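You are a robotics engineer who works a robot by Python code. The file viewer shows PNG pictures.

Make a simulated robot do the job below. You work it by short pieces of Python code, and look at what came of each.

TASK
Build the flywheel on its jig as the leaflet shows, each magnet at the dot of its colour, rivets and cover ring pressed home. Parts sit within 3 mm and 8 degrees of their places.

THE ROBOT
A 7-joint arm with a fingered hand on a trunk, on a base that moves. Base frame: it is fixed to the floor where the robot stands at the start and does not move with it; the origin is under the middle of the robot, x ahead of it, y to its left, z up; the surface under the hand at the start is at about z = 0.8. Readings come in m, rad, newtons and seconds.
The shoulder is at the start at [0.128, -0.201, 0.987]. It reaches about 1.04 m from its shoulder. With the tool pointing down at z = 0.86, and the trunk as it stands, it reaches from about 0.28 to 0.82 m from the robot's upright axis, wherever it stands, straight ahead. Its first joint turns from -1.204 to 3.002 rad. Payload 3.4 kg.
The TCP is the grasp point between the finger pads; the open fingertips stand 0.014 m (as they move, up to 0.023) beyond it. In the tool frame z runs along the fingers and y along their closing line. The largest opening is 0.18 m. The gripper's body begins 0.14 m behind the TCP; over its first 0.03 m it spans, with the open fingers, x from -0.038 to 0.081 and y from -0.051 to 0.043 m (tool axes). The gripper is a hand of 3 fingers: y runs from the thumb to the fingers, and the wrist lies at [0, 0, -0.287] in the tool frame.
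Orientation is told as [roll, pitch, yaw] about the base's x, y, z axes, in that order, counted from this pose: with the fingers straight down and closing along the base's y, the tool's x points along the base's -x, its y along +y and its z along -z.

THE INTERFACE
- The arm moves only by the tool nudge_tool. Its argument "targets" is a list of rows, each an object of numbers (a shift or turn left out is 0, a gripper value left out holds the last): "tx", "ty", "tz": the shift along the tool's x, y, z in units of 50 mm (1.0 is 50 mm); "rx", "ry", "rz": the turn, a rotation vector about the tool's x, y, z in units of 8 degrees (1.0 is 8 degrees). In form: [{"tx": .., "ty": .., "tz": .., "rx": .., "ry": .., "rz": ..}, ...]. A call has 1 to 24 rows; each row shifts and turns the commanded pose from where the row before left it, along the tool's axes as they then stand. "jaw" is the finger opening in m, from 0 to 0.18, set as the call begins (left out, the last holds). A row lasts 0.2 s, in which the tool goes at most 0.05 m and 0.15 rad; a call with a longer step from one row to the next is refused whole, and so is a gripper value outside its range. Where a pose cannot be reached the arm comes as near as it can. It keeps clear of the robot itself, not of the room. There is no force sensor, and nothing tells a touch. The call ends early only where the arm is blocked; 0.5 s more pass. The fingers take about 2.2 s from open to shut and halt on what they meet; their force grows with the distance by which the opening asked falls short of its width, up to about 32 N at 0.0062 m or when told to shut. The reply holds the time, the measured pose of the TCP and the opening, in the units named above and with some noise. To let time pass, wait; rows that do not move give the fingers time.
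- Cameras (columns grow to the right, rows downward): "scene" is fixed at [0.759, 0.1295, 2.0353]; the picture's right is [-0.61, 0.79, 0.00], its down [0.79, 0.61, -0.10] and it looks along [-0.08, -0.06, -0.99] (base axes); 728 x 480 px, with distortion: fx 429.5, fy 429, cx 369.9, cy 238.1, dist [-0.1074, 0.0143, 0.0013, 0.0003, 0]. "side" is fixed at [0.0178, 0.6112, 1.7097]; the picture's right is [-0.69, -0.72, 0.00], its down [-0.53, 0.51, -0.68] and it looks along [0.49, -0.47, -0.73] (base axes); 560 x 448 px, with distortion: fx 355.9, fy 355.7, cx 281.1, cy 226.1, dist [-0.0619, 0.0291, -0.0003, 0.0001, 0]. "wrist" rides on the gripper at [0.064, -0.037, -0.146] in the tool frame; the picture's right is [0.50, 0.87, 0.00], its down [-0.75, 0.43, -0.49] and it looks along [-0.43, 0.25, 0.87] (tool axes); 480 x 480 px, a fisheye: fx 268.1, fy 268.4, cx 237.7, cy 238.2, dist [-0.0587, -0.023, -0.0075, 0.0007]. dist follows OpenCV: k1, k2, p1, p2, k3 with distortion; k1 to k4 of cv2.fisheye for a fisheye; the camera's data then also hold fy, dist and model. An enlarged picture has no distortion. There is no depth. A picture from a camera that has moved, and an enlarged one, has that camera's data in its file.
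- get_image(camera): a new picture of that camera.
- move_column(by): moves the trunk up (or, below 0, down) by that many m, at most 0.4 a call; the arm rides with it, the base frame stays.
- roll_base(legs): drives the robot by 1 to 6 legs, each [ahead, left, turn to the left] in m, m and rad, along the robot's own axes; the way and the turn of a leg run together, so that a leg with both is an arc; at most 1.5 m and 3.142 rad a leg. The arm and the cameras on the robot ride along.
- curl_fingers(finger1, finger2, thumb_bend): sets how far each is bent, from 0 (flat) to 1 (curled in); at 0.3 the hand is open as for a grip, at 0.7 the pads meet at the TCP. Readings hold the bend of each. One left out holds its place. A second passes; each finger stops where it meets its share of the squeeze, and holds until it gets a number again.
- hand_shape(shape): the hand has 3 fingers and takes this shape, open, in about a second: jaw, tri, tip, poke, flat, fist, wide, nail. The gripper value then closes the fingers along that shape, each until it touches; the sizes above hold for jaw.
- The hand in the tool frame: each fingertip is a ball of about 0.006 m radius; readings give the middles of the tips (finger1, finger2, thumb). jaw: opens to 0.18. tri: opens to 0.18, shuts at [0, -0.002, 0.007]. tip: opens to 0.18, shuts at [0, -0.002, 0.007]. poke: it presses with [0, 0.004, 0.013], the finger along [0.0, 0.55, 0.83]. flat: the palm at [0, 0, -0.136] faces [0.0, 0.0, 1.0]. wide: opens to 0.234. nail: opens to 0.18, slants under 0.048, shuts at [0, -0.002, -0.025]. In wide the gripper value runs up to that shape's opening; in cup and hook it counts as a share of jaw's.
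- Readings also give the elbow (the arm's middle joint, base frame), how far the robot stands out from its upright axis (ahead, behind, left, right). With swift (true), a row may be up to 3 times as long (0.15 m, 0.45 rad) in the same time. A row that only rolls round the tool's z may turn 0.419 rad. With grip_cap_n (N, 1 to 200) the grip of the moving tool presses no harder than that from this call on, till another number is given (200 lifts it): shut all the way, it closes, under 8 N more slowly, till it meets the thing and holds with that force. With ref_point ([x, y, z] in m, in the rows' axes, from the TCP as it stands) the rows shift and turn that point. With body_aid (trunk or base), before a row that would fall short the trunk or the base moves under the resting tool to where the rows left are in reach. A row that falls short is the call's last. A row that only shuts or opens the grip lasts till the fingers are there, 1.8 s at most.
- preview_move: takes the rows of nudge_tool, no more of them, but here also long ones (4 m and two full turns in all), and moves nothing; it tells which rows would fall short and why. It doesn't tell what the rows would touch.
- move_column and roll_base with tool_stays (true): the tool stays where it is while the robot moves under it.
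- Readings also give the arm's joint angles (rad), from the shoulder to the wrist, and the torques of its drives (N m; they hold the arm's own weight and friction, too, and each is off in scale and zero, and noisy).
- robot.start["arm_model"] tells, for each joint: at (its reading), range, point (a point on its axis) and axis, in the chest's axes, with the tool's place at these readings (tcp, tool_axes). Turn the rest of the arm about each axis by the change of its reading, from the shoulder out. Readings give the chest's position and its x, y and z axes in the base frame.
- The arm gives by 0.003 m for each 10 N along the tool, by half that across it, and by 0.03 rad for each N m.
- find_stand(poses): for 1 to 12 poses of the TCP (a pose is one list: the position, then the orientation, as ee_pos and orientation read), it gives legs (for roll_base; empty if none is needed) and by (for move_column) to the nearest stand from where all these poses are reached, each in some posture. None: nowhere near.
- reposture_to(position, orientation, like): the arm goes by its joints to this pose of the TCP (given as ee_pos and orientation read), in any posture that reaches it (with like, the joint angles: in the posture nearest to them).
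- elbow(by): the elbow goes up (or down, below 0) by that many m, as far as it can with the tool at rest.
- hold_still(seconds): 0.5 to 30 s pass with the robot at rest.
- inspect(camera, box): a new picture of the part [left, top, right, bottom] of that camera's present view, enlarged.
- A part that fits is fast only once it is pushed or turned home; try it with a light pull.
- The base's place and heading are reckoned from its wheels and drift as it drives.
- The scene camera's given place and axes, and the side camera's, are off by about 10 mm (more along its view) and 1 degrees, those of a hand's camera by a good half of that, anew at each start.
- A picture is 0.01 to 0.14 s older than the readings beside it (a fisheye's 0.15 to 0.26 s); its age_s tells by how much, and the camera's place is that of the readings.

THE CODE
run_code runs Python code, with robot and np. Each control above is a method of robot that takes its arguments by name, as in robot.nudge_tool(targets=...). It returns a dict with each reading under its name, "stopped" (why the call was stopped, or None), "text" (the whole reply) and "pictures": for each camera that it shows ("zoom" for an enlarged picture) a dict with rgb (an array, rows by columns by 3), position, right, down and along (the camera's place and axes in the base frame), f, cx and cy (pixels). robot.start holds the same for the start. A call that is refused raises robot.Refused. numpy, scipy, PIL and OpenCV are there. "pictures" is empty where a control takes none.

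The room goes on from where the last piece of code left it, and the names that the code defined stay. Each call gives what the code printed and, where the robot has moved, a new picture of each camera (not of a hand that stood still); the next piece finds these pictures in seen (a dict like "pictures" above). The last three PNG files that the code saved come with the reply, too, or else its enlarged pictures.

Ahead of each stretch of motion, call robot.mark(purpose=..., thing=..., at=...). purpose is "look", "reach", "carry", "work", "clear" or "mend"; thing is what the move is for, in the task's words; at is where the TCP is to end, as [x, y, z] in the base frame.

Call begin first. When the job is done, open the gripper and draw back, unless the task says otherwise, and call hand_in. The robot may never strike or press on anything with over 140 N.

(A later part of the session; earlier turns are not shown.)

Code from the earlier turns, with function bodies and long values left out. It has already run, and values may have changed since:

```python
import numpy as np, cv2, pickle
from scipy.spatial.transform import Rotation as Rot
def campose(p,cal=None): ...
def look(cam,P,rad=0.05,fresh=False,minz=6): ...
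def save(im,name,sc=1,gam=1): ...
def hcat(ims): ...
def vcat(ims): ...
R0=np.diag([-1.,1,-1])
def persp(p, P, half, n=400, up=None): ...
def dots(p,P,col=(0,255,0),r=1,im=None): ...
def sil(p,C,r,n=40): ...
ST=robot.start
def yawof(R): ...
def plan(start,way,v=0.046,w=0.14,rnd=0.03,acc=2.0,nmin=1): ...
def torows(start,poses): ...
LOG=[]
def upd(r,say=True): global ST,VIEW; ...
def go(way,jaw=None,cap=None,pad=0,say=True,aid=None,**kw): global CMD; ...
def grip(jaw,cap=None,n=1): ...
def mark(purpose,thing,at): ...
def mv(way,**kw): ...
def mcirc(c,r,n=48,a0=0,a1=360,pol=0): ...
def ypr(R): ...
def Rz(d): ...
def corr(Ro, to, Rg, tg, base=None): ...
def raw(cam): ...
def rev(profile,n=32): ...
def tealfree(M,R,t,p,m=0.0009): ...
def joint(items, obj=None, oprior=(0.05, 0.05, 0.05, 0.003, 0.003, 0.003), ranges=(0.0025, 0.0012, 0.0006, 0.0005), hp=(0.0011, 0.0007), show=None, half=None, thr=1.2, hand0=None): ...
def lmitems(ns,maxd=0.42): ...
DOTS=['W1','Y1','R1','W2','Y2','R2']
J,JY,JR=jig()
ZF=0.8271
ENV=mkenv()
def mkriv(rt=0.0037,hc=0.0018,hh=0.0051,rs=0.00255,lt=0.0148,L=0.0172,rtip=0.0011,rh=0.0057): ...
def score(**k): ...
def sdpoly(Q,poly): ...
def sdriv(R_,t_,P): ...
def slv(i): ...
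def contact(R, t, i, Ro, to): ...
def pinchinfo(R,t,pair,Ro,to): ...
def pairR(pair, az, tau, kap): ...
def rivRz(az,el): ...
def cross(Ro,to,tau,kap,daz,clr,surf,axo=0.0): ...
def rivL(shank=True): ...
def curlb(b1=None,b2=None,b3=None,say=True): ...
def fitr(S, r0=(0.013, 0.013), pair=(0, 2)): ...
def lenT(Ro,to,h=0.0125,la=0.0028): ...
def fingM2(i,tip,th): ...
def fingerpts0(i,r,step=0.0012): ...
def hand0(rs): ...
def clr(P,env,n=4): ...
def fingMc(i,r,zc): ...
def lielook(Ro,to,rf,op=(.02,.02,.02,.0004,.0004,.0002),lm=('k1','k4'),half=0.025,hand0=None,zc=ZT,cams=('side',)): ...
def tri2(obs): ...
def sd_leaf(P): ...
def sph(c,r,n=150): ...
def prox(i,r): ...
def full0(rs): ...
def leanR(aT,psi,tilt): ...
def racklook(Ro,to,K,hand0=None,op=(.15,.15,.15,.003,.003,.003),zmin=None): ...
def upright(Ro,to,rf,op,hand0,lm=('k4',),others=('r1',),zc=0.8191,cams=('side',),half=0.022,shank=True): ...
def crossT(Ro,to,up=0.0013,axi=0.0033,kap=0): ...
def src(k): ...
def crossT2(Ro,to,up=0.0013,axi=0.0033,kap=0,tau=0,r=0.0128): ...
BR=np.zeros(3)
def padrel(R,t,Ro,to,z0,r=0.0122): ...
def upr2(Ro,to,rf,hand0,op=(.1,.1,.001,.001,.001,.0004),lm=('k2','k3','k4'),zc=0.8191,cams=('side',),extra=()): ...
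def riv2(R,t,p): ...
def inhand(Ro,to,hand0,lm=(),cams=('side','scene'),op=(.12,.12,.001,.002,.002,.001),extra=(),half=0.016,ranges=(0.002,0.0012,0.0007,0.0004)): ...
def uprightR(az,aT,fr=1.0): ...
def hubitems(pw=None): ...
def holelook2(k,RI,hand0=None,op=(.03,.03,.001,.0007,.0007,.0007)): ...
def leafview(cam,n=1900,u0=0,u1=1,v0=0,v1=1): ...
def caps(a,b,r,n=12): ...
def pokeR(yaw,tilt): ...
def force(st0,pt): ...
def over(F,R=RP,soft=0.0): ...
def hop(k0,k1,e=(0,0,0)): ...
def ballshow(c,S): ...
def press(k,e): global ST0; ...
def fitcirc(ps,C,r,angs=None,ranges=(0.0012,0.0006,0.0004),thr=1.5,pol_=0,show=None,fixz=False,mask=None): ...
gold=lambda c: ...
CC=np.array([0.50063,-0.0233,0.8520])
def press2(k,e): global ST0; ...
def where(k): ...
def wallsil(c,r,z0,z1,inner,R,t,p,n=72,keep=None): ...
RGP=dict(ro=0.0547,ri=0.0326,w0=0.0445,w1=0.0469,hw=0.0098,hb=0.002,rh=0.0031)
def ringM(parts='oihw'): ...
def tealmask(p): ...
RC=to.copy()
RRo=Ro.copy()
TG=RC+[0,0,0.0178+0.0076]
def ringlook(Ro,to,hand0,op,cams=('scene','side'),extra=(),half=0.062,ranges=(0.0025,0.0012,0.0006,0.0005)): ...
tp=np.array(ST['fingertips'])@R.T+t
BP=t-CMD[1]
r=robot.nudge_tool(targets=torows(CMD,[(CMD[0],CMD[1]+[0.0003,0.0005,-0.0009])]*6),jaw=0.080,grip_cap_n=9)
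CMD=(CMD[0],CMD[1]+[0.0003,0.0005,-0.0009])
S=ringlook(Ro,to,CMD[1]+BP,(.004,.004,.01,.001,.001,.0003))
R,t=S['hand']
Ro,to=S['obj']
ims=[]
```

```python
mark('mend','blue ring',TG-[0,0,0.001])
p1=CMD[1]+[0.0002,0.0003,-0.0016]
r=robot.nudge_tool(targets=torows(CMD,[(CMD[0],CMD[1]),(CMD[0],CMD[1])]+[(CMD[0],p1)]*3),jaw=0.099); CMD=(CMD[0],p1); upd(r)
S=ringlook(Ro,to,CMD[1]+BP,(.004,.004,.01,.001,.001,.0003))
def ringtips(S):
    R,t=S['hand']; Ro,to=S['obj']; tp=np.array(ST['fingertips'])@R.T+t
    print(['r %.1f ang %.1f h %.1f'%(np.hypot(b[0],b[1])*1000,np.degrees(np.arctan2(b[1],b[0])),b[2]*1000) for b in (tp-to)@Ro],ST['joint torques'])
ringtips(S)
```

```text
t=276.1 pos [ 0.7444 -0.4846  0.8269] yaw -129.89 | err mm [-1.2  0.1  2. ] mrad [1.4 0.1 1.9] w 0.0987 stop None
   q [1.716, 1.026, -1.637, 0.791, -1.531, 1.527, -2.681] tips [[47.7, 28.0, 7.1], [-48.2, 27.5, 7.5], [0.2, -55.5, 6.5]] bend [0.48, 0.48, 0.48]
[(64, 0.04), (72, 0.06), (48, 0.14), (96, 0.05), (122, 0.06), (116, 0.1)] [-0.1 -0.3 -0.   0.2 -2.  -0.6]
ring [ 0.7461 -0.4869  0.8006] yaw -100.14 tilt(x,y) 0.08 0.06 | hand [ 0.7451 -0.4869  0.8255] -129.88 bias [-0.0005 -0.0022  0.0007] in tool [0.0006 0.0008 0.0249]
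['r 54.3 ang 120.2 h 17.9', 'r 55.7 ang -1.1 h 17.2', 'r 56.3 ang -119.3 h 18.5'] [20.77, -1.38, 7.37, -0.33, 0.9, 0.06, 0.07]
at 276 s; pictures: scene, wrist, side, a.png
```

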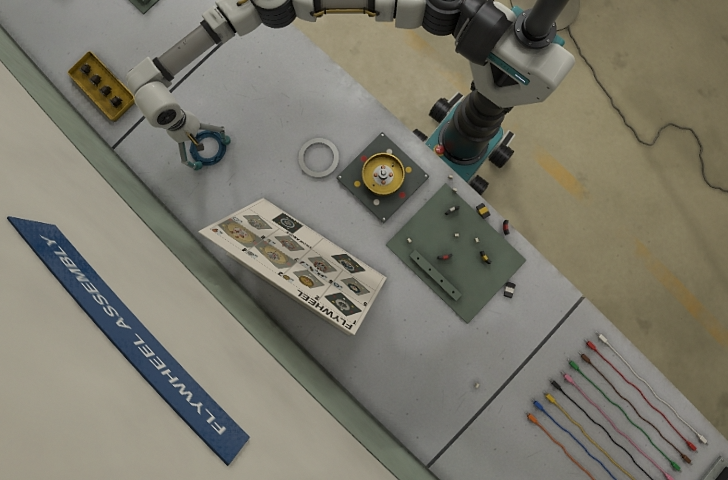

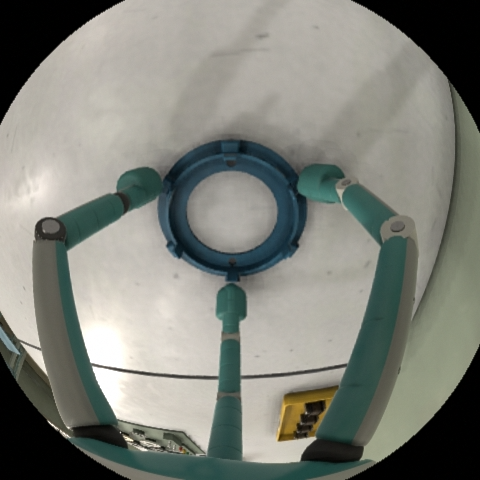

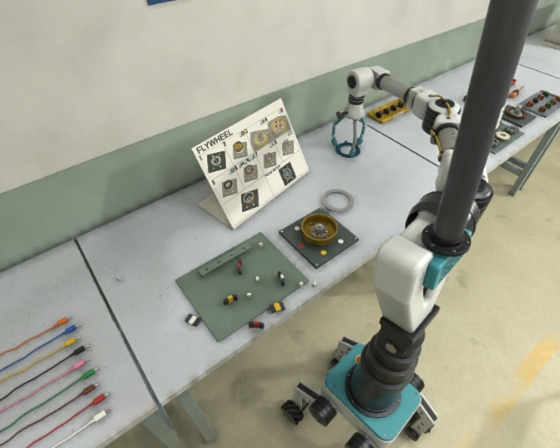

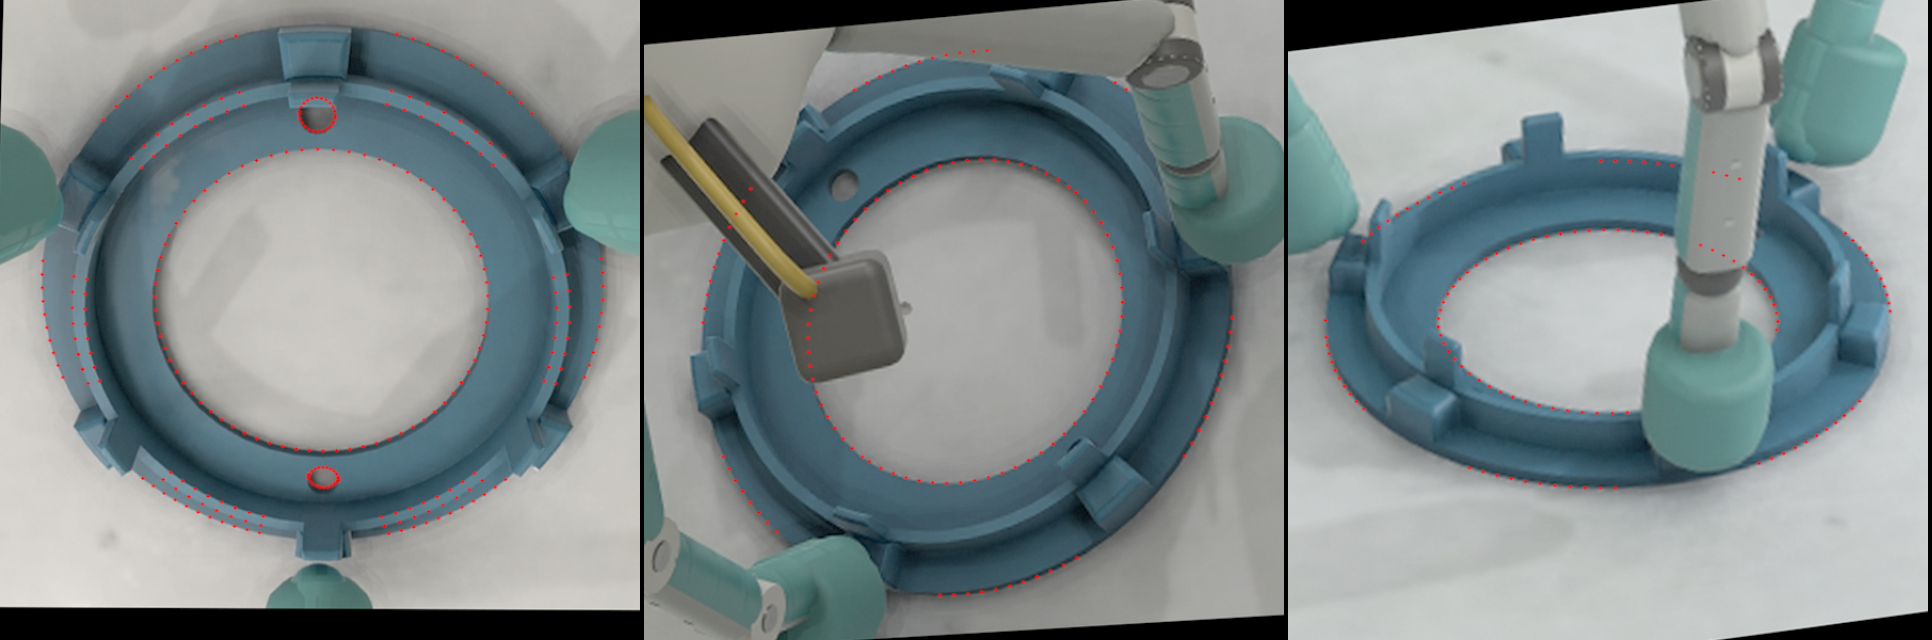

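```python
BP=S['hand'][1]-CMD[1]
p1=CMD[1]+[0.0006,0.0,-0.0013]
r=robot.nudge_tool(targets=torows(CMD,[(CMD[0],p1)]*2)); CMD=(CMD[0],p1); upd(r)
grip(0.080,cap=8)
S=ringlook(Ro,to,CMD[1]+BP,(.004,.004,.01,.001,.001,.0003)); ringtips(S)
```

```text
t=276.8 pos [ 0.7467 -0.4851  0.8242] yaw -129.89 | err mm [ 0.5 -0.4  0.6] mrad [1.4 0.1 1.9] w 0.0987 stop None
   q [1.712, 1.023, -1.637, 0.784, -1.529, 1.525, -2.684] tips [[47.7, 28.0, 7.1], [-48.2, 27.5, 7.5], [0.2, -55.5, 6.5]] bend [0.48, 0.48, 0.48]
t=277.9 pos [ 0.7468 -0.4848  0.8245] yaw -129.89 | err mm [ 0.6 -0.1  0.9] mrad [1.4 0.1 1.9] w 0.0875 stop None
   q [1.712, 1.023, -1.637, 0.785, -1.529, 1.525, -2.683] tips [[44.0, 24.7, 6.9], [-43.7, 26.4, 7.5], [-0.6, -49.2, 7.8]] bend [0.5, 0.5, 0.51]
[(61, 0.04), (72, 0.06), (48, 0.13), (96, 0.05), (122, 0.08), (114, 0.11)] [ 0.5 -0.4  0.1  0.1 -0.5 -0.4]
ring [ 0.7469 -0.4873  0.8008] yaw -100.34 tilt(x,y) 0.11 0.03 | hand [ 0.7466 -0.4868  0.8241] -129.91 bias [ 0.0004 -0.0021  0.0005] in tool [-0.0001  0.0006  0.0233]
['r 50.3 ang 121.7 h 16.5', 'r 50.7 ang 1.1 h 15.6', 'r 49.8 ang -119.0 h 15.5'] [21.14, -0.78, 7.63, 0.42, 0.81, 0.07, 0.15]
at 278 s; pictures: scene, wrist, side, a.png
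```

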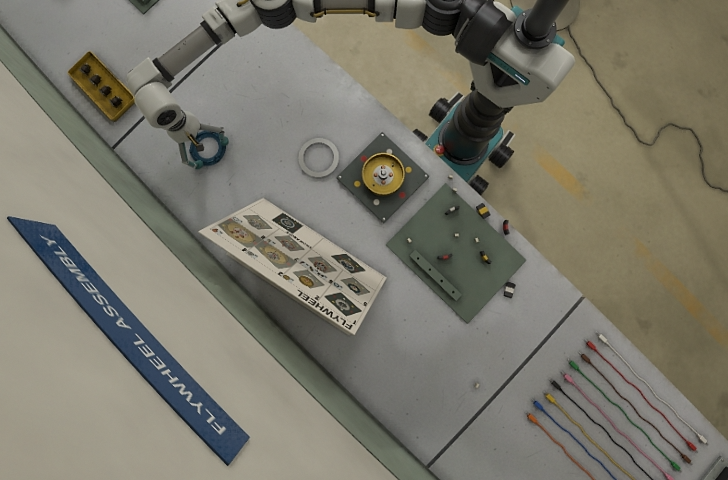

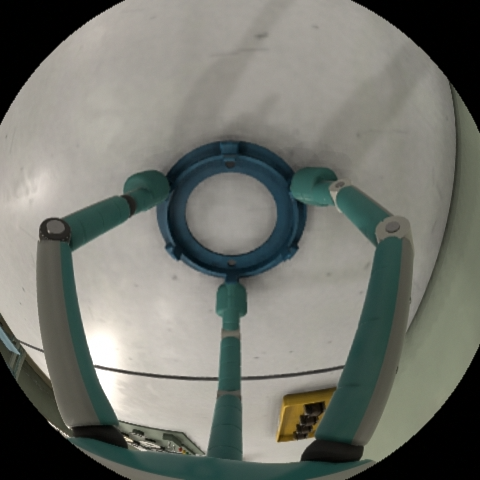

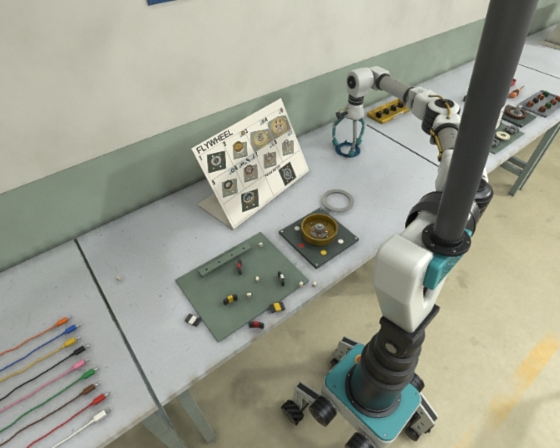

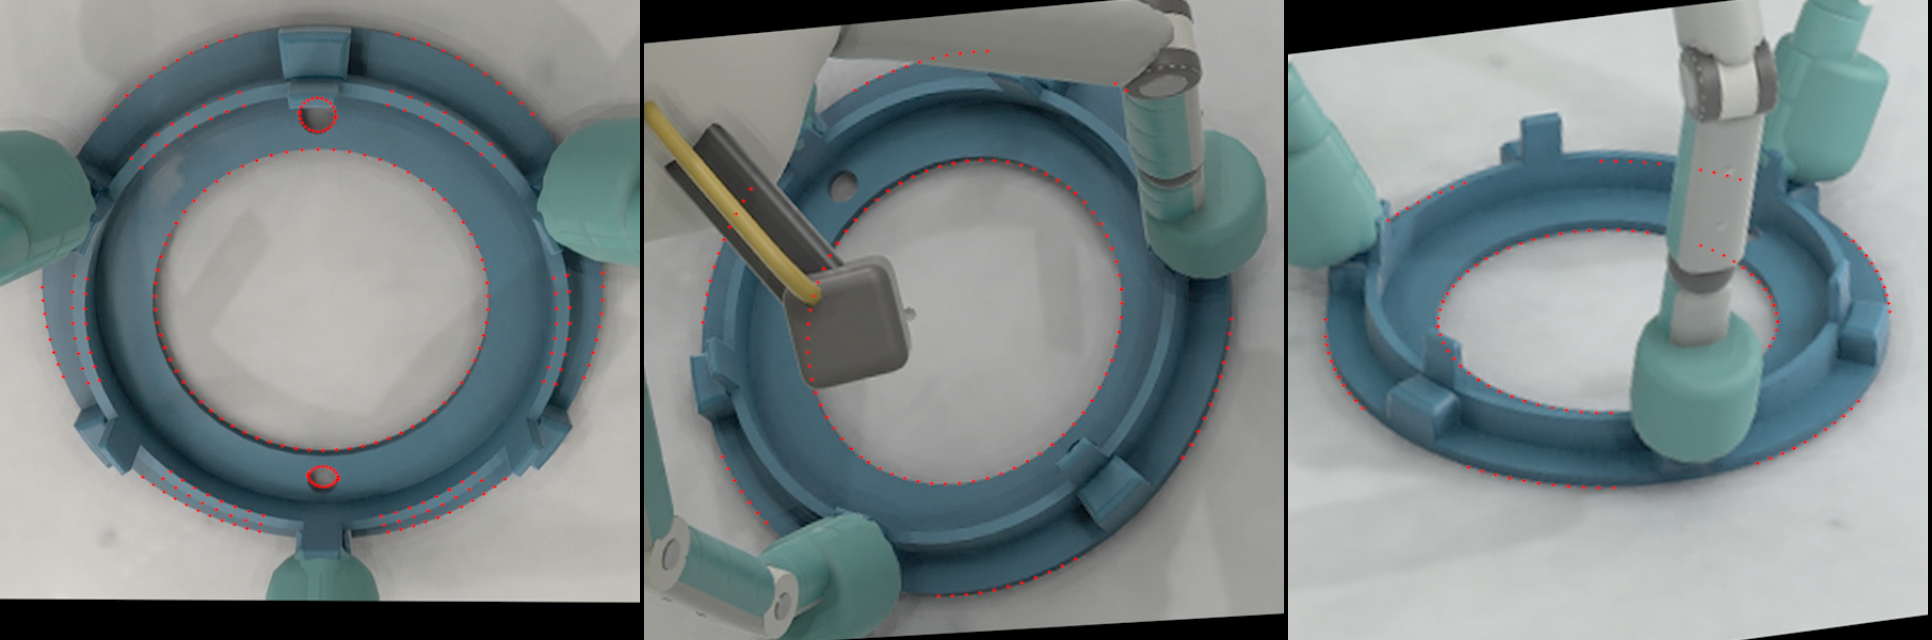

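```python
RI=S['RI']; BP=S['hand'][1]-CMD[1]; BPJ=np.array([0.0005,0.0,-0.0005])
LOWAZ=354.0; uL=np.array([np.cos(np.radians(LOWAZ)),np.sin(np.radians(LOWAZ)),0])
def tiltR(deg,u=None): return Rot.from_rotvec(np.cross([0,0,1.],uL if u is None else u)*np.radians(deg)).as_matrix()
def handfor(Rg,tg,RI): R=Rg@RI[0].T; return R,np.asarray(tg)-R@RI[1]
RGr=tiltR(3.5)@Rz(JY-180); print((RGr@[0.05,0,0]),(RGr@[-0.05,0,0]))
RG,TG=handfor(RGr,CC+[0,0,0.0085]-uL*0.001,RI)
way=[(CMD[1]+[0,0,0.02],CMD[0],0.35),(CMD[1]+[-0.03,0.05,0.06],CMD[0],0.9),(TG-BPJ+[0.012,-0.03,0.028],RG,1),(TG-BPJ+[0,0,0.016],RG,0.5),(TG-BPJ,RG,0.3)]
RINGP=np.vstack([rev([(0.0547,0),(0.0547,0.01),(0.033,0)],60)])@RI[0].T+RI[1]
Pn=np.vstack([full0([0.05,0.05,0.05]),RINGP])
print(min((clr(Pn@Rk.T+tk+BPJ,ENV,1)[0],i) for i,(Rk,tk) in enumerate(plan(CMD,way,rnd=0.015)) if i>2))
r=robot.preview_move(targets=torows(CMD,[(w[1],w[0]) for w in way])); print(r['text'][:200]); assert 'every row' in r['text']
mark('carry','blue ring',TG-[0,0,0.017])
go(way,rnd=0.015,pad=3)
def rimM(R,t,p):
    M=np.vstack([mcirc([0,0,0],0.0588,90)]); cam=campose(p)[1]-t; M=M[((cam[:2]-M[:,:2])*M[:,:2]).sum(1)<0]
    return tealfree(M,R,t,p,0.002)
def cupitems():
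    pw=look('wrist',CC,0.066); return [(pw,rimM,(np.eye(3),CC),0.0002)]+lmitems(DOTS)
raw('wrist'); S0=joint(lmitems(DOTS),hp=(0.002,0.0008),ranges=(0.004,0.002,0.001),hand0=CMD[1]+BPJ); R,t=S0['hand']
S=ringlook(R@RI[0],t+R@RI[1],t,(.01,.01,.01,.001,.001,.001),extra=lmitems(DOTS),half=0.07,cams=('side',))
Ro,to=S['obj']; print('ring-cup',(to-CC)*1000,'yaw err',(yawof(Ro@R0)-JY)%180)
```

```text
[-0.0496  0.0052  0.0031] [ 0.0496 -0.0052 -0.0031]
((5.4, 'wall'), 17)
every row is in reach
fingertips at the last pose, as now bent (base frame): [[0.522, -0.069, 0.875], [0.45, -0.018, 0.88], [0.529, 0.017, 0.875]]
t=282.9 pos [ 0.5002 -0.0225  0.8847] yaw 144.42 | err mm [-0.7  0.4  0.5] mrad [ 2.9 -3.1 -0.9] w 0.0869 stop None
   q [1.871, 0.805, -1.651, 2.101, -1.401, 1.557, 0.34] tips [[42.9, 26.1, 7.0], [-43.7, 26.4, 7.5], [-0.6, -49.2, 7.8]] bend [0.51, 0.5, 0.51]
[(60, 0.06), (72, 0.07), (48, 0.09), (96, 0.03), (117, 0.12), (30, 0.06)] [-0.1 -2.3  3.  -0.9  0.9 -0.6]
ring [ 0.4978 -0.0229  0.861 ] yaw 173.83 tilt(x,y) 3.27 -0.70 | hand [ 0.4996 -0.0224  0.8837] 144.55 bias [-0.0014  0.0006 -0.0005] in tool [-0.      0.0009  0.0228]
ring-cup [-2.8092  0.4277  8.9596] yaw err 179.79761798631918
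at 283 s; pictures: scene, wrist, side, a.png
```

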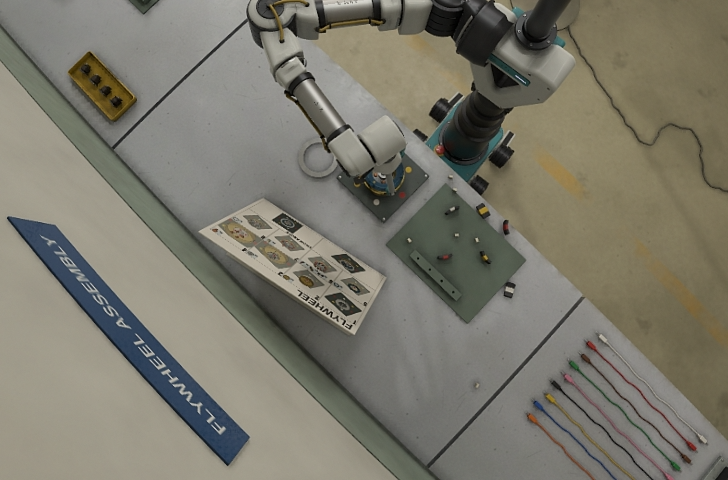

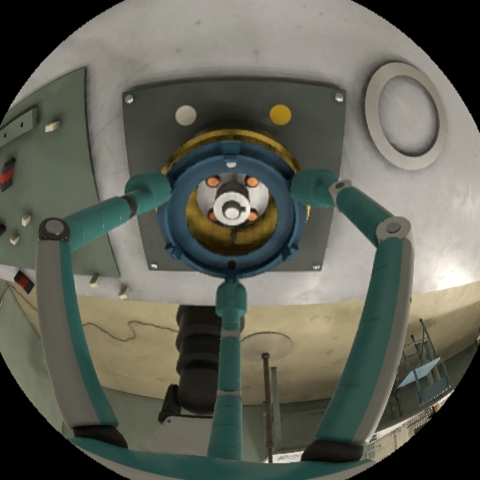

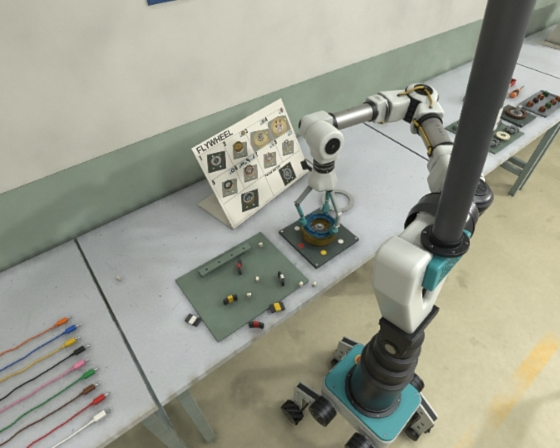

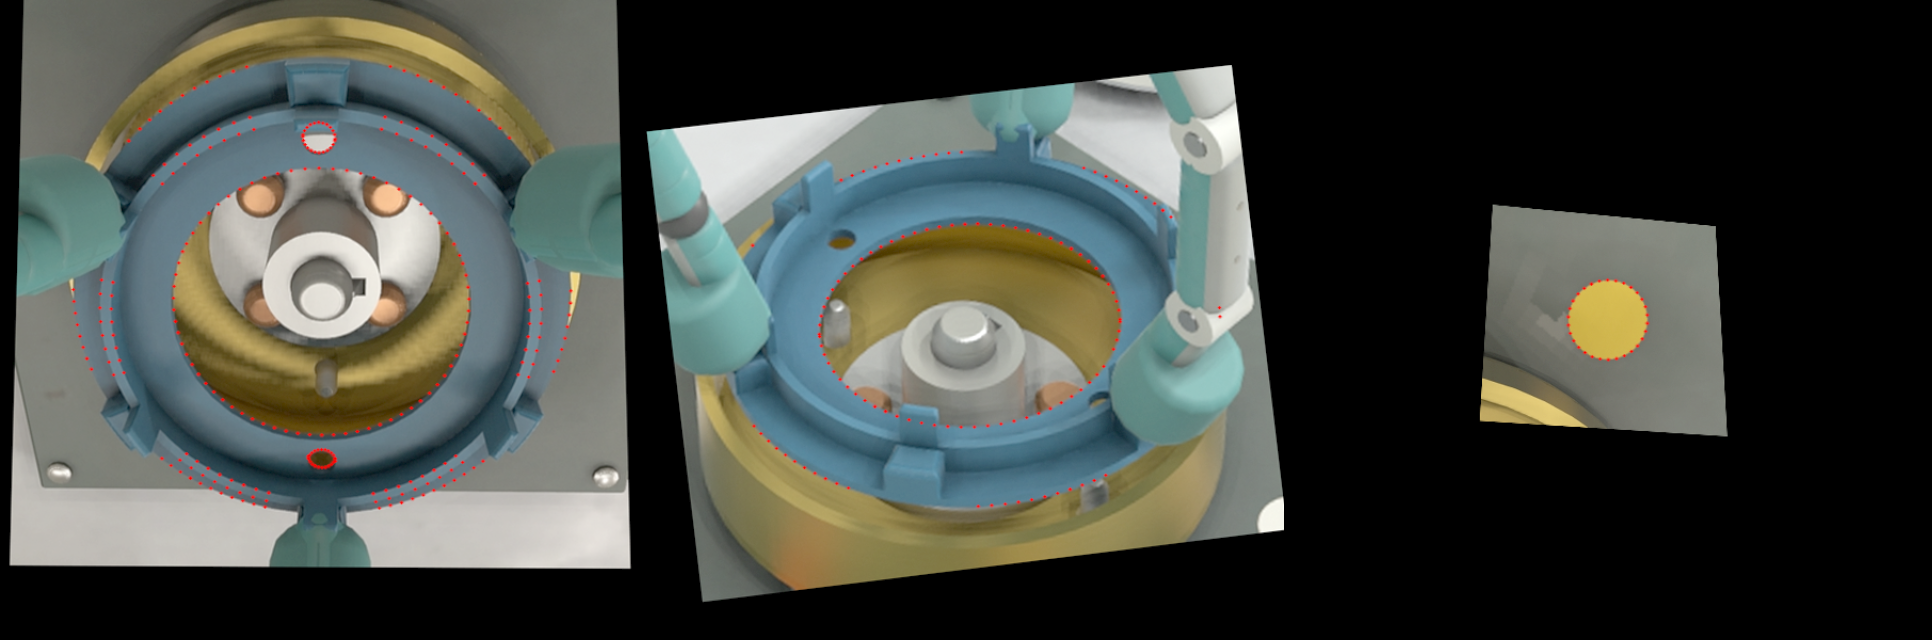

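```python
import inspect
import os,re,glob
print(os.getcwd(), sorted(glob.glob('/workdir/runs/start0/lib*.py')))
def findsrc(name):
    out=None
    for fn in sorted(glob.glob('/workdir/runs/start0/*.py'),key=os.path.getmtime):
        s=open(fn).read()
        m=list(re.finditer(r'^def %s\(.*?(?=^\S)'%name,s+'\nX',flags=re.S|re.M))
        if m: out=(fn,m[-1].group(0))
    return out
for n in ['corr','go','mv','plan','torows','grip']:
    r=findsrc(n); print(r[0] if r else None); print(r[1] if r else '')
```

```text
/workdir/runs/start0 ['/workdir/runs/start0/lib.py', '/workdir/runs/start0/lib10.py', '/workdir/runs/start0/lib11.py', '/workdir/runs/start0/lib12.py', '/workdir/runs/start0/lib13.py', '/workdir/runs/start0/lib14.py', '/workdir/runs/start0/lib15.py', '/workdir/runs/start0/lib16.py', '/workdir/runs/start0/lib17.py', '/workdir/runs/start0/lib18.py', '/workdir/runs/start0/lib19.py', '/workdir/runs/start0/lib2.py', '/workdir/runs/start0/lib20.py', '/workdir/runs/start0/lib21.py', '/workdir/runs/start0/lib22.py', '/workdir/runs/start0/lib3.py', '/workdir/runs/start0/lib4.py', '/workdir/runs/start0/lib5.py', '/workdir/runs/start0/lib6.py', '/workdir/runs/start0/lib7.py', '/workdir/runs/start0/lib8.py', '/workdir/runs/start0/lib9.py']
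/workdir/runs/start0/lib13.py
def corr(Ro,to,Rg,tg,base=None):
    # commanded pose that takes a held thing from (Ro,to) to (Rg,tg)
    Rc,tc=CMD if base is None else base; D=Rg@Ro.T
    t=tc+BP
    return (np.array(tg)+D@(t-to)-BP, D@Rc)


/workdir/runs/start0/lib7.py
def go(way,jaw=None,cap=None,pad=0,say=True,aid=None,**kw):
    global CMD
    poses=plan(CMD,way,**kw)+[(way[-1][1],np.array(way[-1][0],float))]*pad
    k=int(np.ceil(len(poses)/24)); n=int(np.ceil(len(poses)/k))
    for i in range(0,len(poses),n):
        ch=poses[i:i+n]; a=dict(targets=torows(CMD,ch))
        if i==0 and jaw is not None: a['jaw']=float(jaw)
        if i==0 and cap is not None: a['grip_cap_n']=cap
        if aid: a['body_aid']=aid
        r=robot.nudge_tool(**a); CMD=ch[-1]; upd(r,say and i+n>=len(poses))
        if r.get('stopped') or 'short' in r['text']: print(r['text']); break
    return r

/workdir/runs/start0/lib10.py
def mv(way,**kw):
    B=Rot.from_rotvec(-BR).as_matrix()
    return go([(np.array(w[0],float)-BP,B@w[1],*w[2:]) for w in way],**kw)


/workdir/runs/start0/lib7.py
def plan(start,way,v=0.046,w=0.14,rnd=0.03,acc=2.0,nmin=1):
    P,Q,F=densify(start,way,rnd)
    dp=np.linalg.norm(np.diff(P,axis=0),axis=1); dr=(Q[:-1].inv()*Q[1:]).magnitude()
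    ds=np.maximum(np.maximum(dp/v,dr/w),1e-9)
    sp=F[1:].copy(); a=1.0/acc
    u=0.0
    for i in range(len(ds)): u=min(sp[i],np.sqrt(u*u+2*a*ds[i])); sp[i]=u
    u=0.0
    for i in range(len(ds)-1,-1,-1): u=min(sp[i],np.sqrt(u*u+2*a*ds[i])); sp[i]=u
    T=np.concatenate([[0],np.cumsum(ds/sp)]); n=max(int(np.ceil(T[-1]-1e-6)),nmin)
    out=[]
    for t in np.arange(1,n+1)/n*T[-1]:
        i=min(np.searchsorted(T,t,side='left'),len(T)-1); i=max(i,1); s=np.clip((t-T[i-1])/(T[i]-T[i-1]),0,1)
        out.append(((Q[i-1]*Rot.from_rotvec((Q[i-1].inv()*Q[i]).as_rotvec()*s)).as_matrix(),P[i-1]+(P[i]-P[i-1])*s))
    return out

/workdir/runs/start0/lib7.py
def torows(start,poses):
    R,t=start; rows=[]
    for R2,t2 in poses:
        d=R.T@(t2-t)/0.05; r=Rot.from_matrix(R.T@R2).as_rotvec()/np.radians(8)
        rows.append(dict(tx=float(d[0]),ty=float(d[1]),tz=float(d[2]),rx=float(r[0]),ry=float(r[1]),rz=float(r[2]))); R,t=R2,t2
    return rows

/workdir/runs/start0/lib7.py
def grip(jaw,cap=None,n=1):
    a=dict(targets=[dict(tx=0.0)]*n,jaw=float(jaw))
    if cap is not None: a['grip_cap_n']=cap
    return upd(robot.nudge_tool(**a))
at 283 s; pictures: none, as the robot has not moved
```

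```python
print(CMD[1], ypr(CMD[0]), BP, BR, uL)
print(S['obj'][1], ypr(S['obj'][0]))
for c in ('scene','side','wrist'): raw(c)
S=ringlook(S['obj'][0],S['obj'][1],S['hand'][1],(0.01,0.01,0.01,0.001,0.001,0.001),extra=cupitems())
ringtips(S)
print((S['obj'][1]-CC)*1000)
```

```text
[ 0.5009 -0.0229  0.8842] yaw -153.19 tilt(x,y) -3.32 0.25 [ 0.0004 -0.0021  0.0005] [0. 0. 0.] [ 0.9945 -0.1045  0.    ]
[ 0.4978 -0.0229  0.861 ] yaw 173.83 tilt(x,y) 3.27 -0.70
[(60, 0.05), (72, 0.07), (48, 0.09), (96, 0.03), (103, 0.16), (114, 0.15), (48, 0.27), (30, 0.08), (30, 0.07)] [ 0.1  0.2  1.2 -0.7  0.9 -1. ]
ring [ 0.498  -0.0229  0.8606] yaw 173.73 tilt(x,y) 3.36 -0.69 | hand [ 0.4998 -0.0224  0.8833] 144.45 bias [-0.0012  0.0005 -0.0009] in tool [-0.      0.0008  0.0227]
['r 49.7 ang 120.2 h 16.0', 'r 50.7 ang 1.0 h 15.1', 'r 50.1 ang -118.6 h 14.9'] [18.66, -1.53, 9.02, -0.98, 0.71, 0.22, 0.05]
[-2.639   0.4031  8.6342]
at 283 s; pictures: a.png
```

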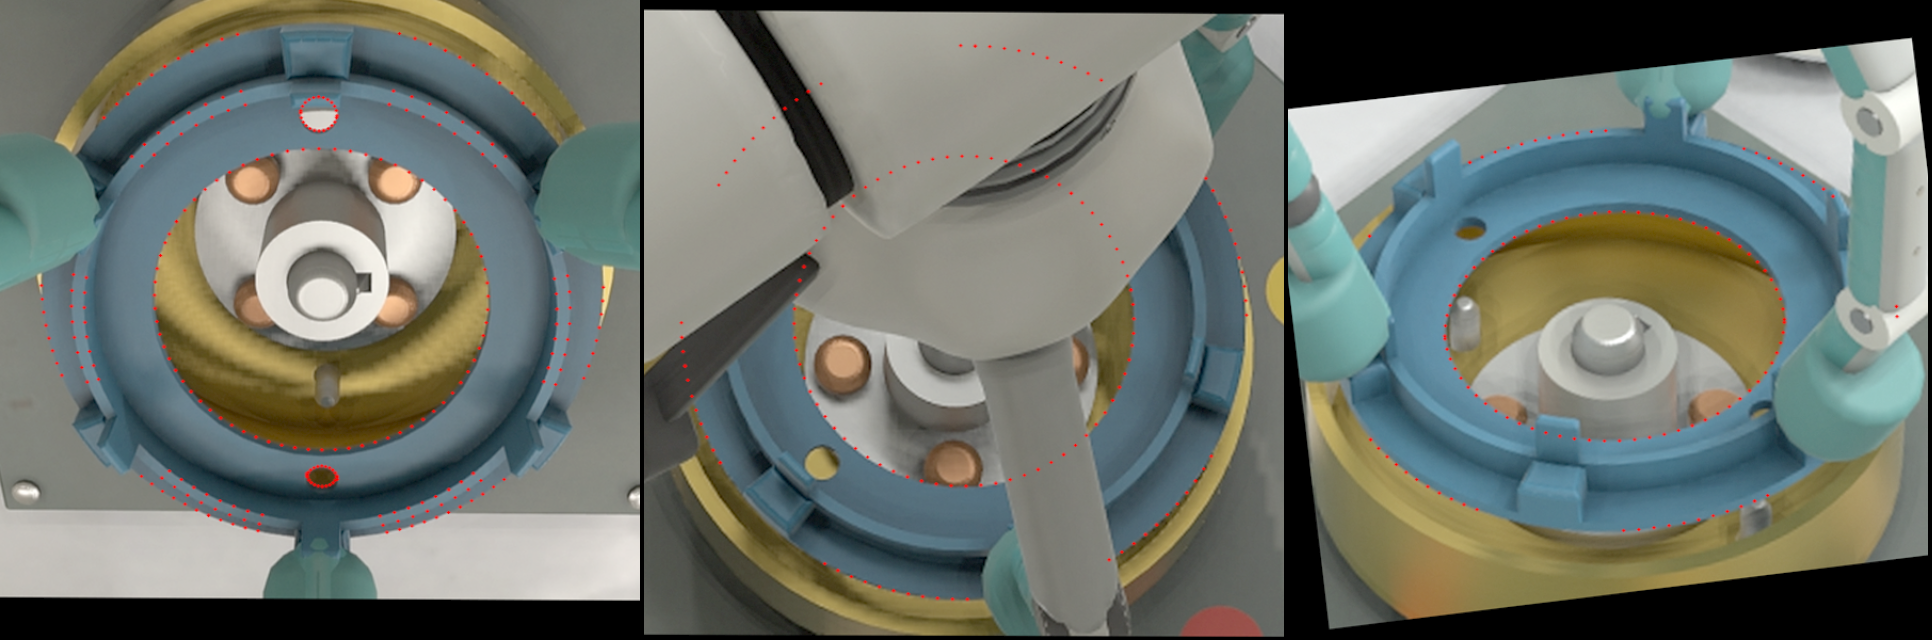

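```python
BP=S['hand'][1]-CMD[1]
Rring0=Rz(JY+180) if True else None
print(ypr(Rring0), ypr(S['obj'][0]), ypr(tiltR(3.3)@Rring0))
Rg=tiltR(3.3)@Rring0
tg1=CC-0.0010*uL+[0,0,0.0050]
tg2=CC-0.0009*uL+[0,0,0.0012]
w1=corr(*S['obj'],Rg,tg1); w2=corr(*S['obj'],Rg,tg2)
print(w1[0],w2[0],CMD[1],BP)
mark('carry','blue ring',w2[0])
mv([(w1[0]+BP,w1[1],0.3),(w2[0]+BP,w2[1],0.15)],pad=3)
for c in ('scene','side','wrist'): raw(c)
S=ringlook(Rg,tg2,CMD[1]+BP,(0.01,0.01,0.01,0.001,0.001,0.001),extra=cupitems())
ringtips(S)
print((S['obj'][1]-CC)*1000)
```

```text
yaw 174.04 tilt(x,y) 0.00 0.00 yaw 173.73 tilt(x,y) 3.36 -0.69 yaw 174.04 tilt(x,y) 3.28 -0.34
[ 0.5025 -0.0231  0.8806] [ 0.5026 -0.0231  0.8768] [ 0.5009 -0.0229  0.8842] [-0.0012  0.0005 -0.0009]
t=283.8 pos [ 0.5026 -0.0226  0.876 ] yaw 144.72 | err mm [-0.   0.5 -0.8] mrad [-1.   0.3 -1. ] w 0.0868 stop None
   q [1.861, 0.796, -1.66, 2.093, -1.419, 1.557, 0.333] tips [[42.9, 26.1, 7.0], [-43.7, 26.4, 7.5], [-0.6, -49.2, 7.8]] bend [0.51, 0.5, 0.51]
[(60, 0.05), (72, 0.08), (48, 0.18), (96, 0.04), (97, 0.19), (115, 0.13), (46, 0.16), (30, 0.08)] [ 1.1 -0.8  1.6 -0.6  1.4 -0.8]
ring [ 0.5006 -0.0238  0.8529] yaw 174.33 tilt(x,y) 3.11 -0.09 | hand [ 0.5024 -0.023   0.8754] 144.87 bias [-0.0002  0.0001 -0.0014] in tool [0.     0.001  0.0226]
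['r 49.6 ang 120.2 h 15.8', 'r 50.6 ang 0.6 h 15.2', 'r 50.3 ang -118.7 h 14.6'] [18.13, -1.12, 9.11, -0.27, 0.88, 0.07, 0.02]
[-0.04   -0.547   0.8734]
at 284 s; pictures: scene, wrist, side, a.png
```

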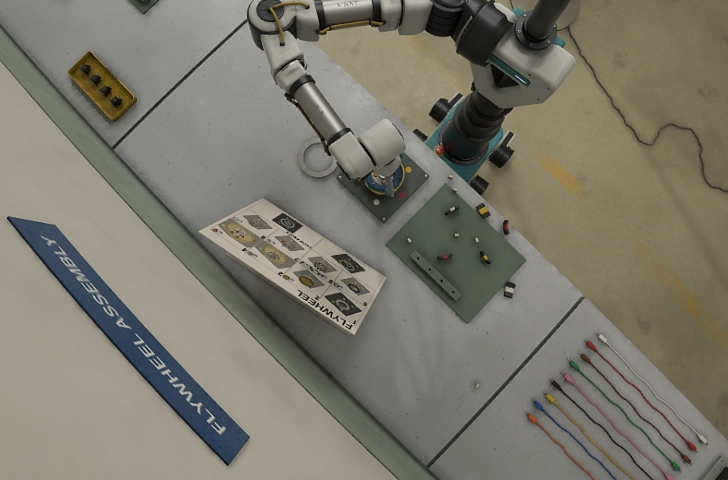

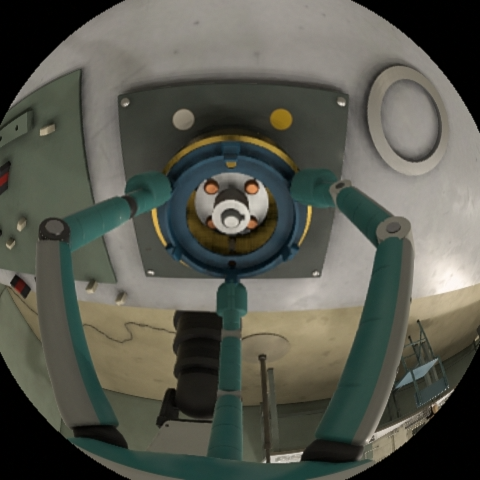

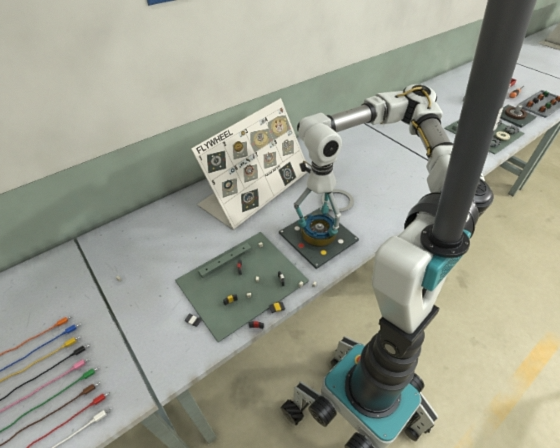

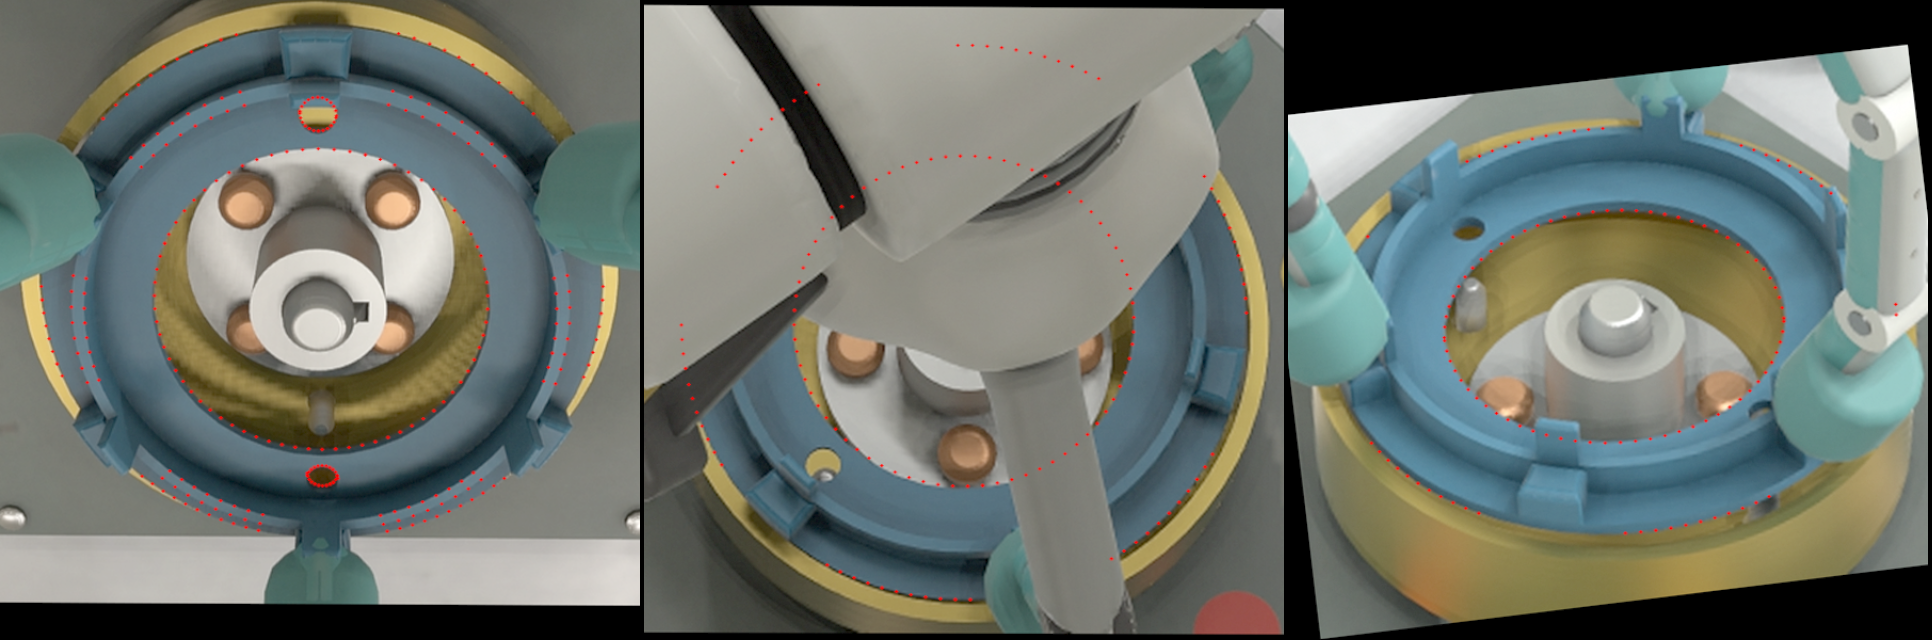

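```python
BP=S['hand'][1]-CMD[1]
ST0=dict(ST)
w1=corr(*S['obj'],tiltR(2.6)@Rring0,CC+[0,0.0002,-0.0015])
w2=corr(*S['obj'],tiltR(1.0)@Rring0,CC+[0,0.0001,-0.0045])
w3=corr(*S['obj'],Rring0,CC+[0,0,-0.0078])
print(w1[0],w2[0],w3[0],CMD[1])
mark('carry','blue ring',w3[0])
mv([(w1[0]+BP,w1[1],0.08),(w2[0]+BP,w2[1],0.1),(w3[0]+BP,w3[1],0.1)],pad=3,rnd=0.001)
for c in ('scene','side','wrist'): raw(c)
S=ringlook(Rring0,CC+[0,0,-0.0078],CMD[1]+BP,(0.02,0.02,0.01,0.001,0.001,0.002),extra=cupitems())
ringtips(S)
print((S['obj'][1]-CC)*1000)
```

```text
[ 0.5025 -0.0224  0.8744] [ 0.5018 -0.0225  0.8715] [ 0.5014 -0.0225  0.8682] [ 0.5026 -0.0231  0.8768]
t=285.5 pos [ 0.5023 -0.0222  0.8673] yaw 144.16 | err mm [ 0.9  0.3 -0.9] mrad [-1.1 -3.  -5.7] w 0.0868 stop None
   q [1.859, 0.801, -1.665, 2.147, -1.484, 1.532, 0.391] tips [[42.9, 26.1, 7.0], [-43.7, 26.4, 7.5], [-0.6, -49.2, 7.8]] bend [0.51, 0.5, 0.51]
[(59, 0.08), (72, 0.13), (48, 0.11), (96, 0.04), (98, 0.21), (107, 0.09), (46, 0.04), (30, 0.07)] [ 0.4 -0.6  1.9 -0.1  0.6 -0.4]
ring [ 0.5009 -0.0234  0.844 ] yaw 174.00 tilt(x,y) -0.11 -0.05 | hand [ 0.5013 -0.0225  0.8667] 144.35 bias [-0.0001  0.     -0.0014] in tool [0.0001 0.001  0.0227]
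['r 49.6 ang 120.0 h 16.0', 'r 50.6 ang 0.4 h 15.2', 'r 50.3 ang -118.8 h 14.7'] [19.31, -1.43, 8.63, 0.17, 0.79, 0.15, 0.12]
[ 0.2404 -0.1451 -7.9858]
at 286 s; pictures: scene, wrist, side, a.png
```

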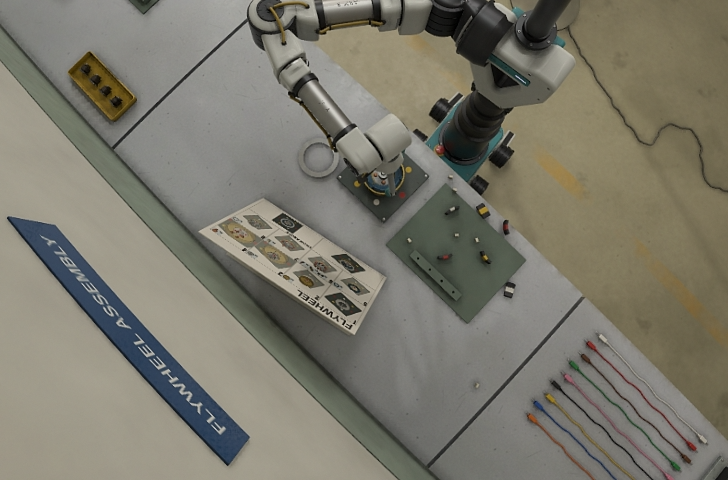

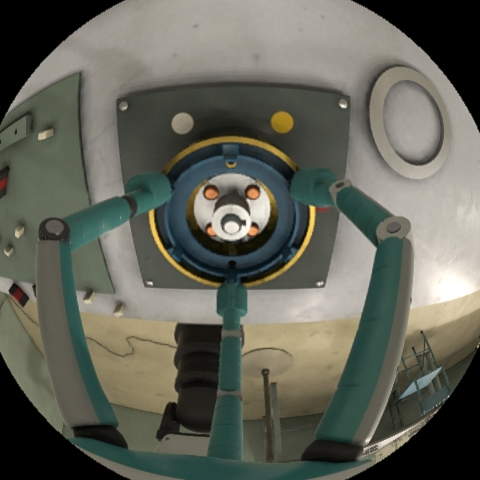

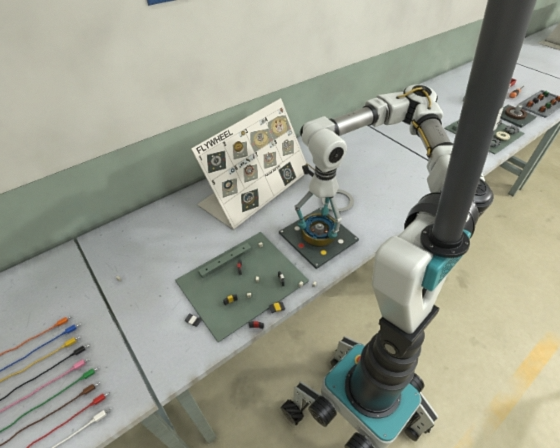

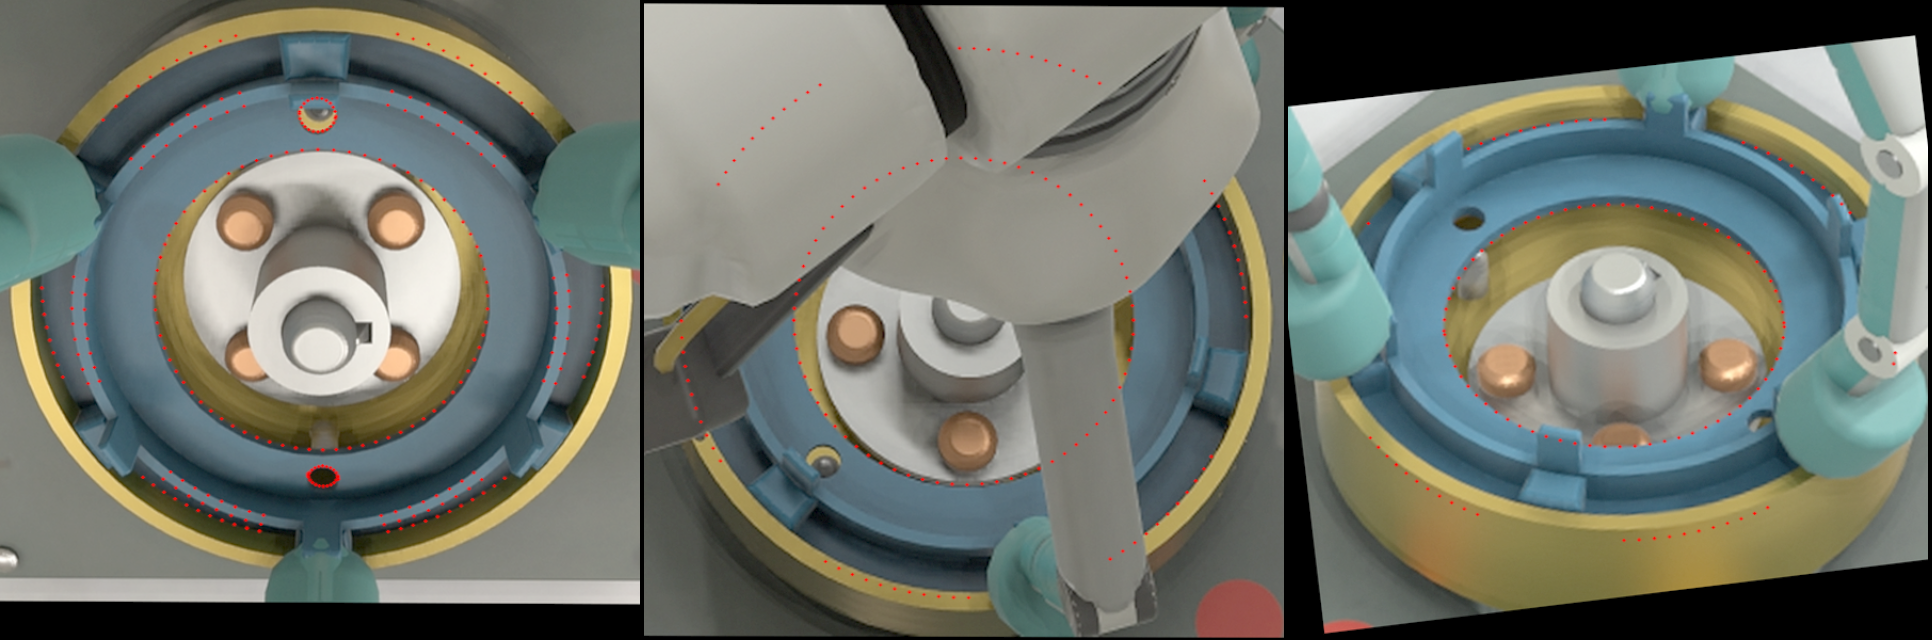

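```python
mark('clear','blue ring',CMD[1]+[0,0,0.0])
grip(0.099,n=3)
for c in ('scene','side','wrist'): raw(c)
S=ringlook(Rring0,np.array([CC[0],CC[1],ZF]),CMD[1]+BP,(0.03,0.03,0.02,0.001,0.001,0.003),extra=cupitems())
print((S['obj'][1]-[CC[0],CC[1],ZF])*1000)
```

```text
t=287.1 pos [ 0.5023 -0.0223  0.8675] yaw 144.16 | err mm [ 0.9  0.2 -0.7] mrad [-1.1 -3.  -5.7] w 0.098 stop None
   q [1.859, 0.801, -1.665, 2.147, -1.484, 1.532, 0.391] tips [[48.0, 28.0, 6.5], [-48.7, 28.3, 7.3], [0.2, -55.6, 7.0]] bend [0.48, 0.48, 0.48]
[(52, 0.05), (72, 0.06), (48, 0.14), (96, 0.04), (93, 0.19), (111, 0.11), (50, 0.04), (30, 0.07)] [-1.1 -0.9  1.7 -0.1  0.7 -0.5]
ring [ 0.5001 -0.0232  0.8273] yaw 174.06 tilt(x,y) 0.12 -0.03 | hand [ 0.5014 -0.0224  0.8668] 144.34 bias [-0.0001  0.0001 -0.0014] in tool [-0.0008  0.0013  0.0396]
[-0.5465  0.075   0.1718]
at 287 s; pictures: scene, wrist, side, a.png
```

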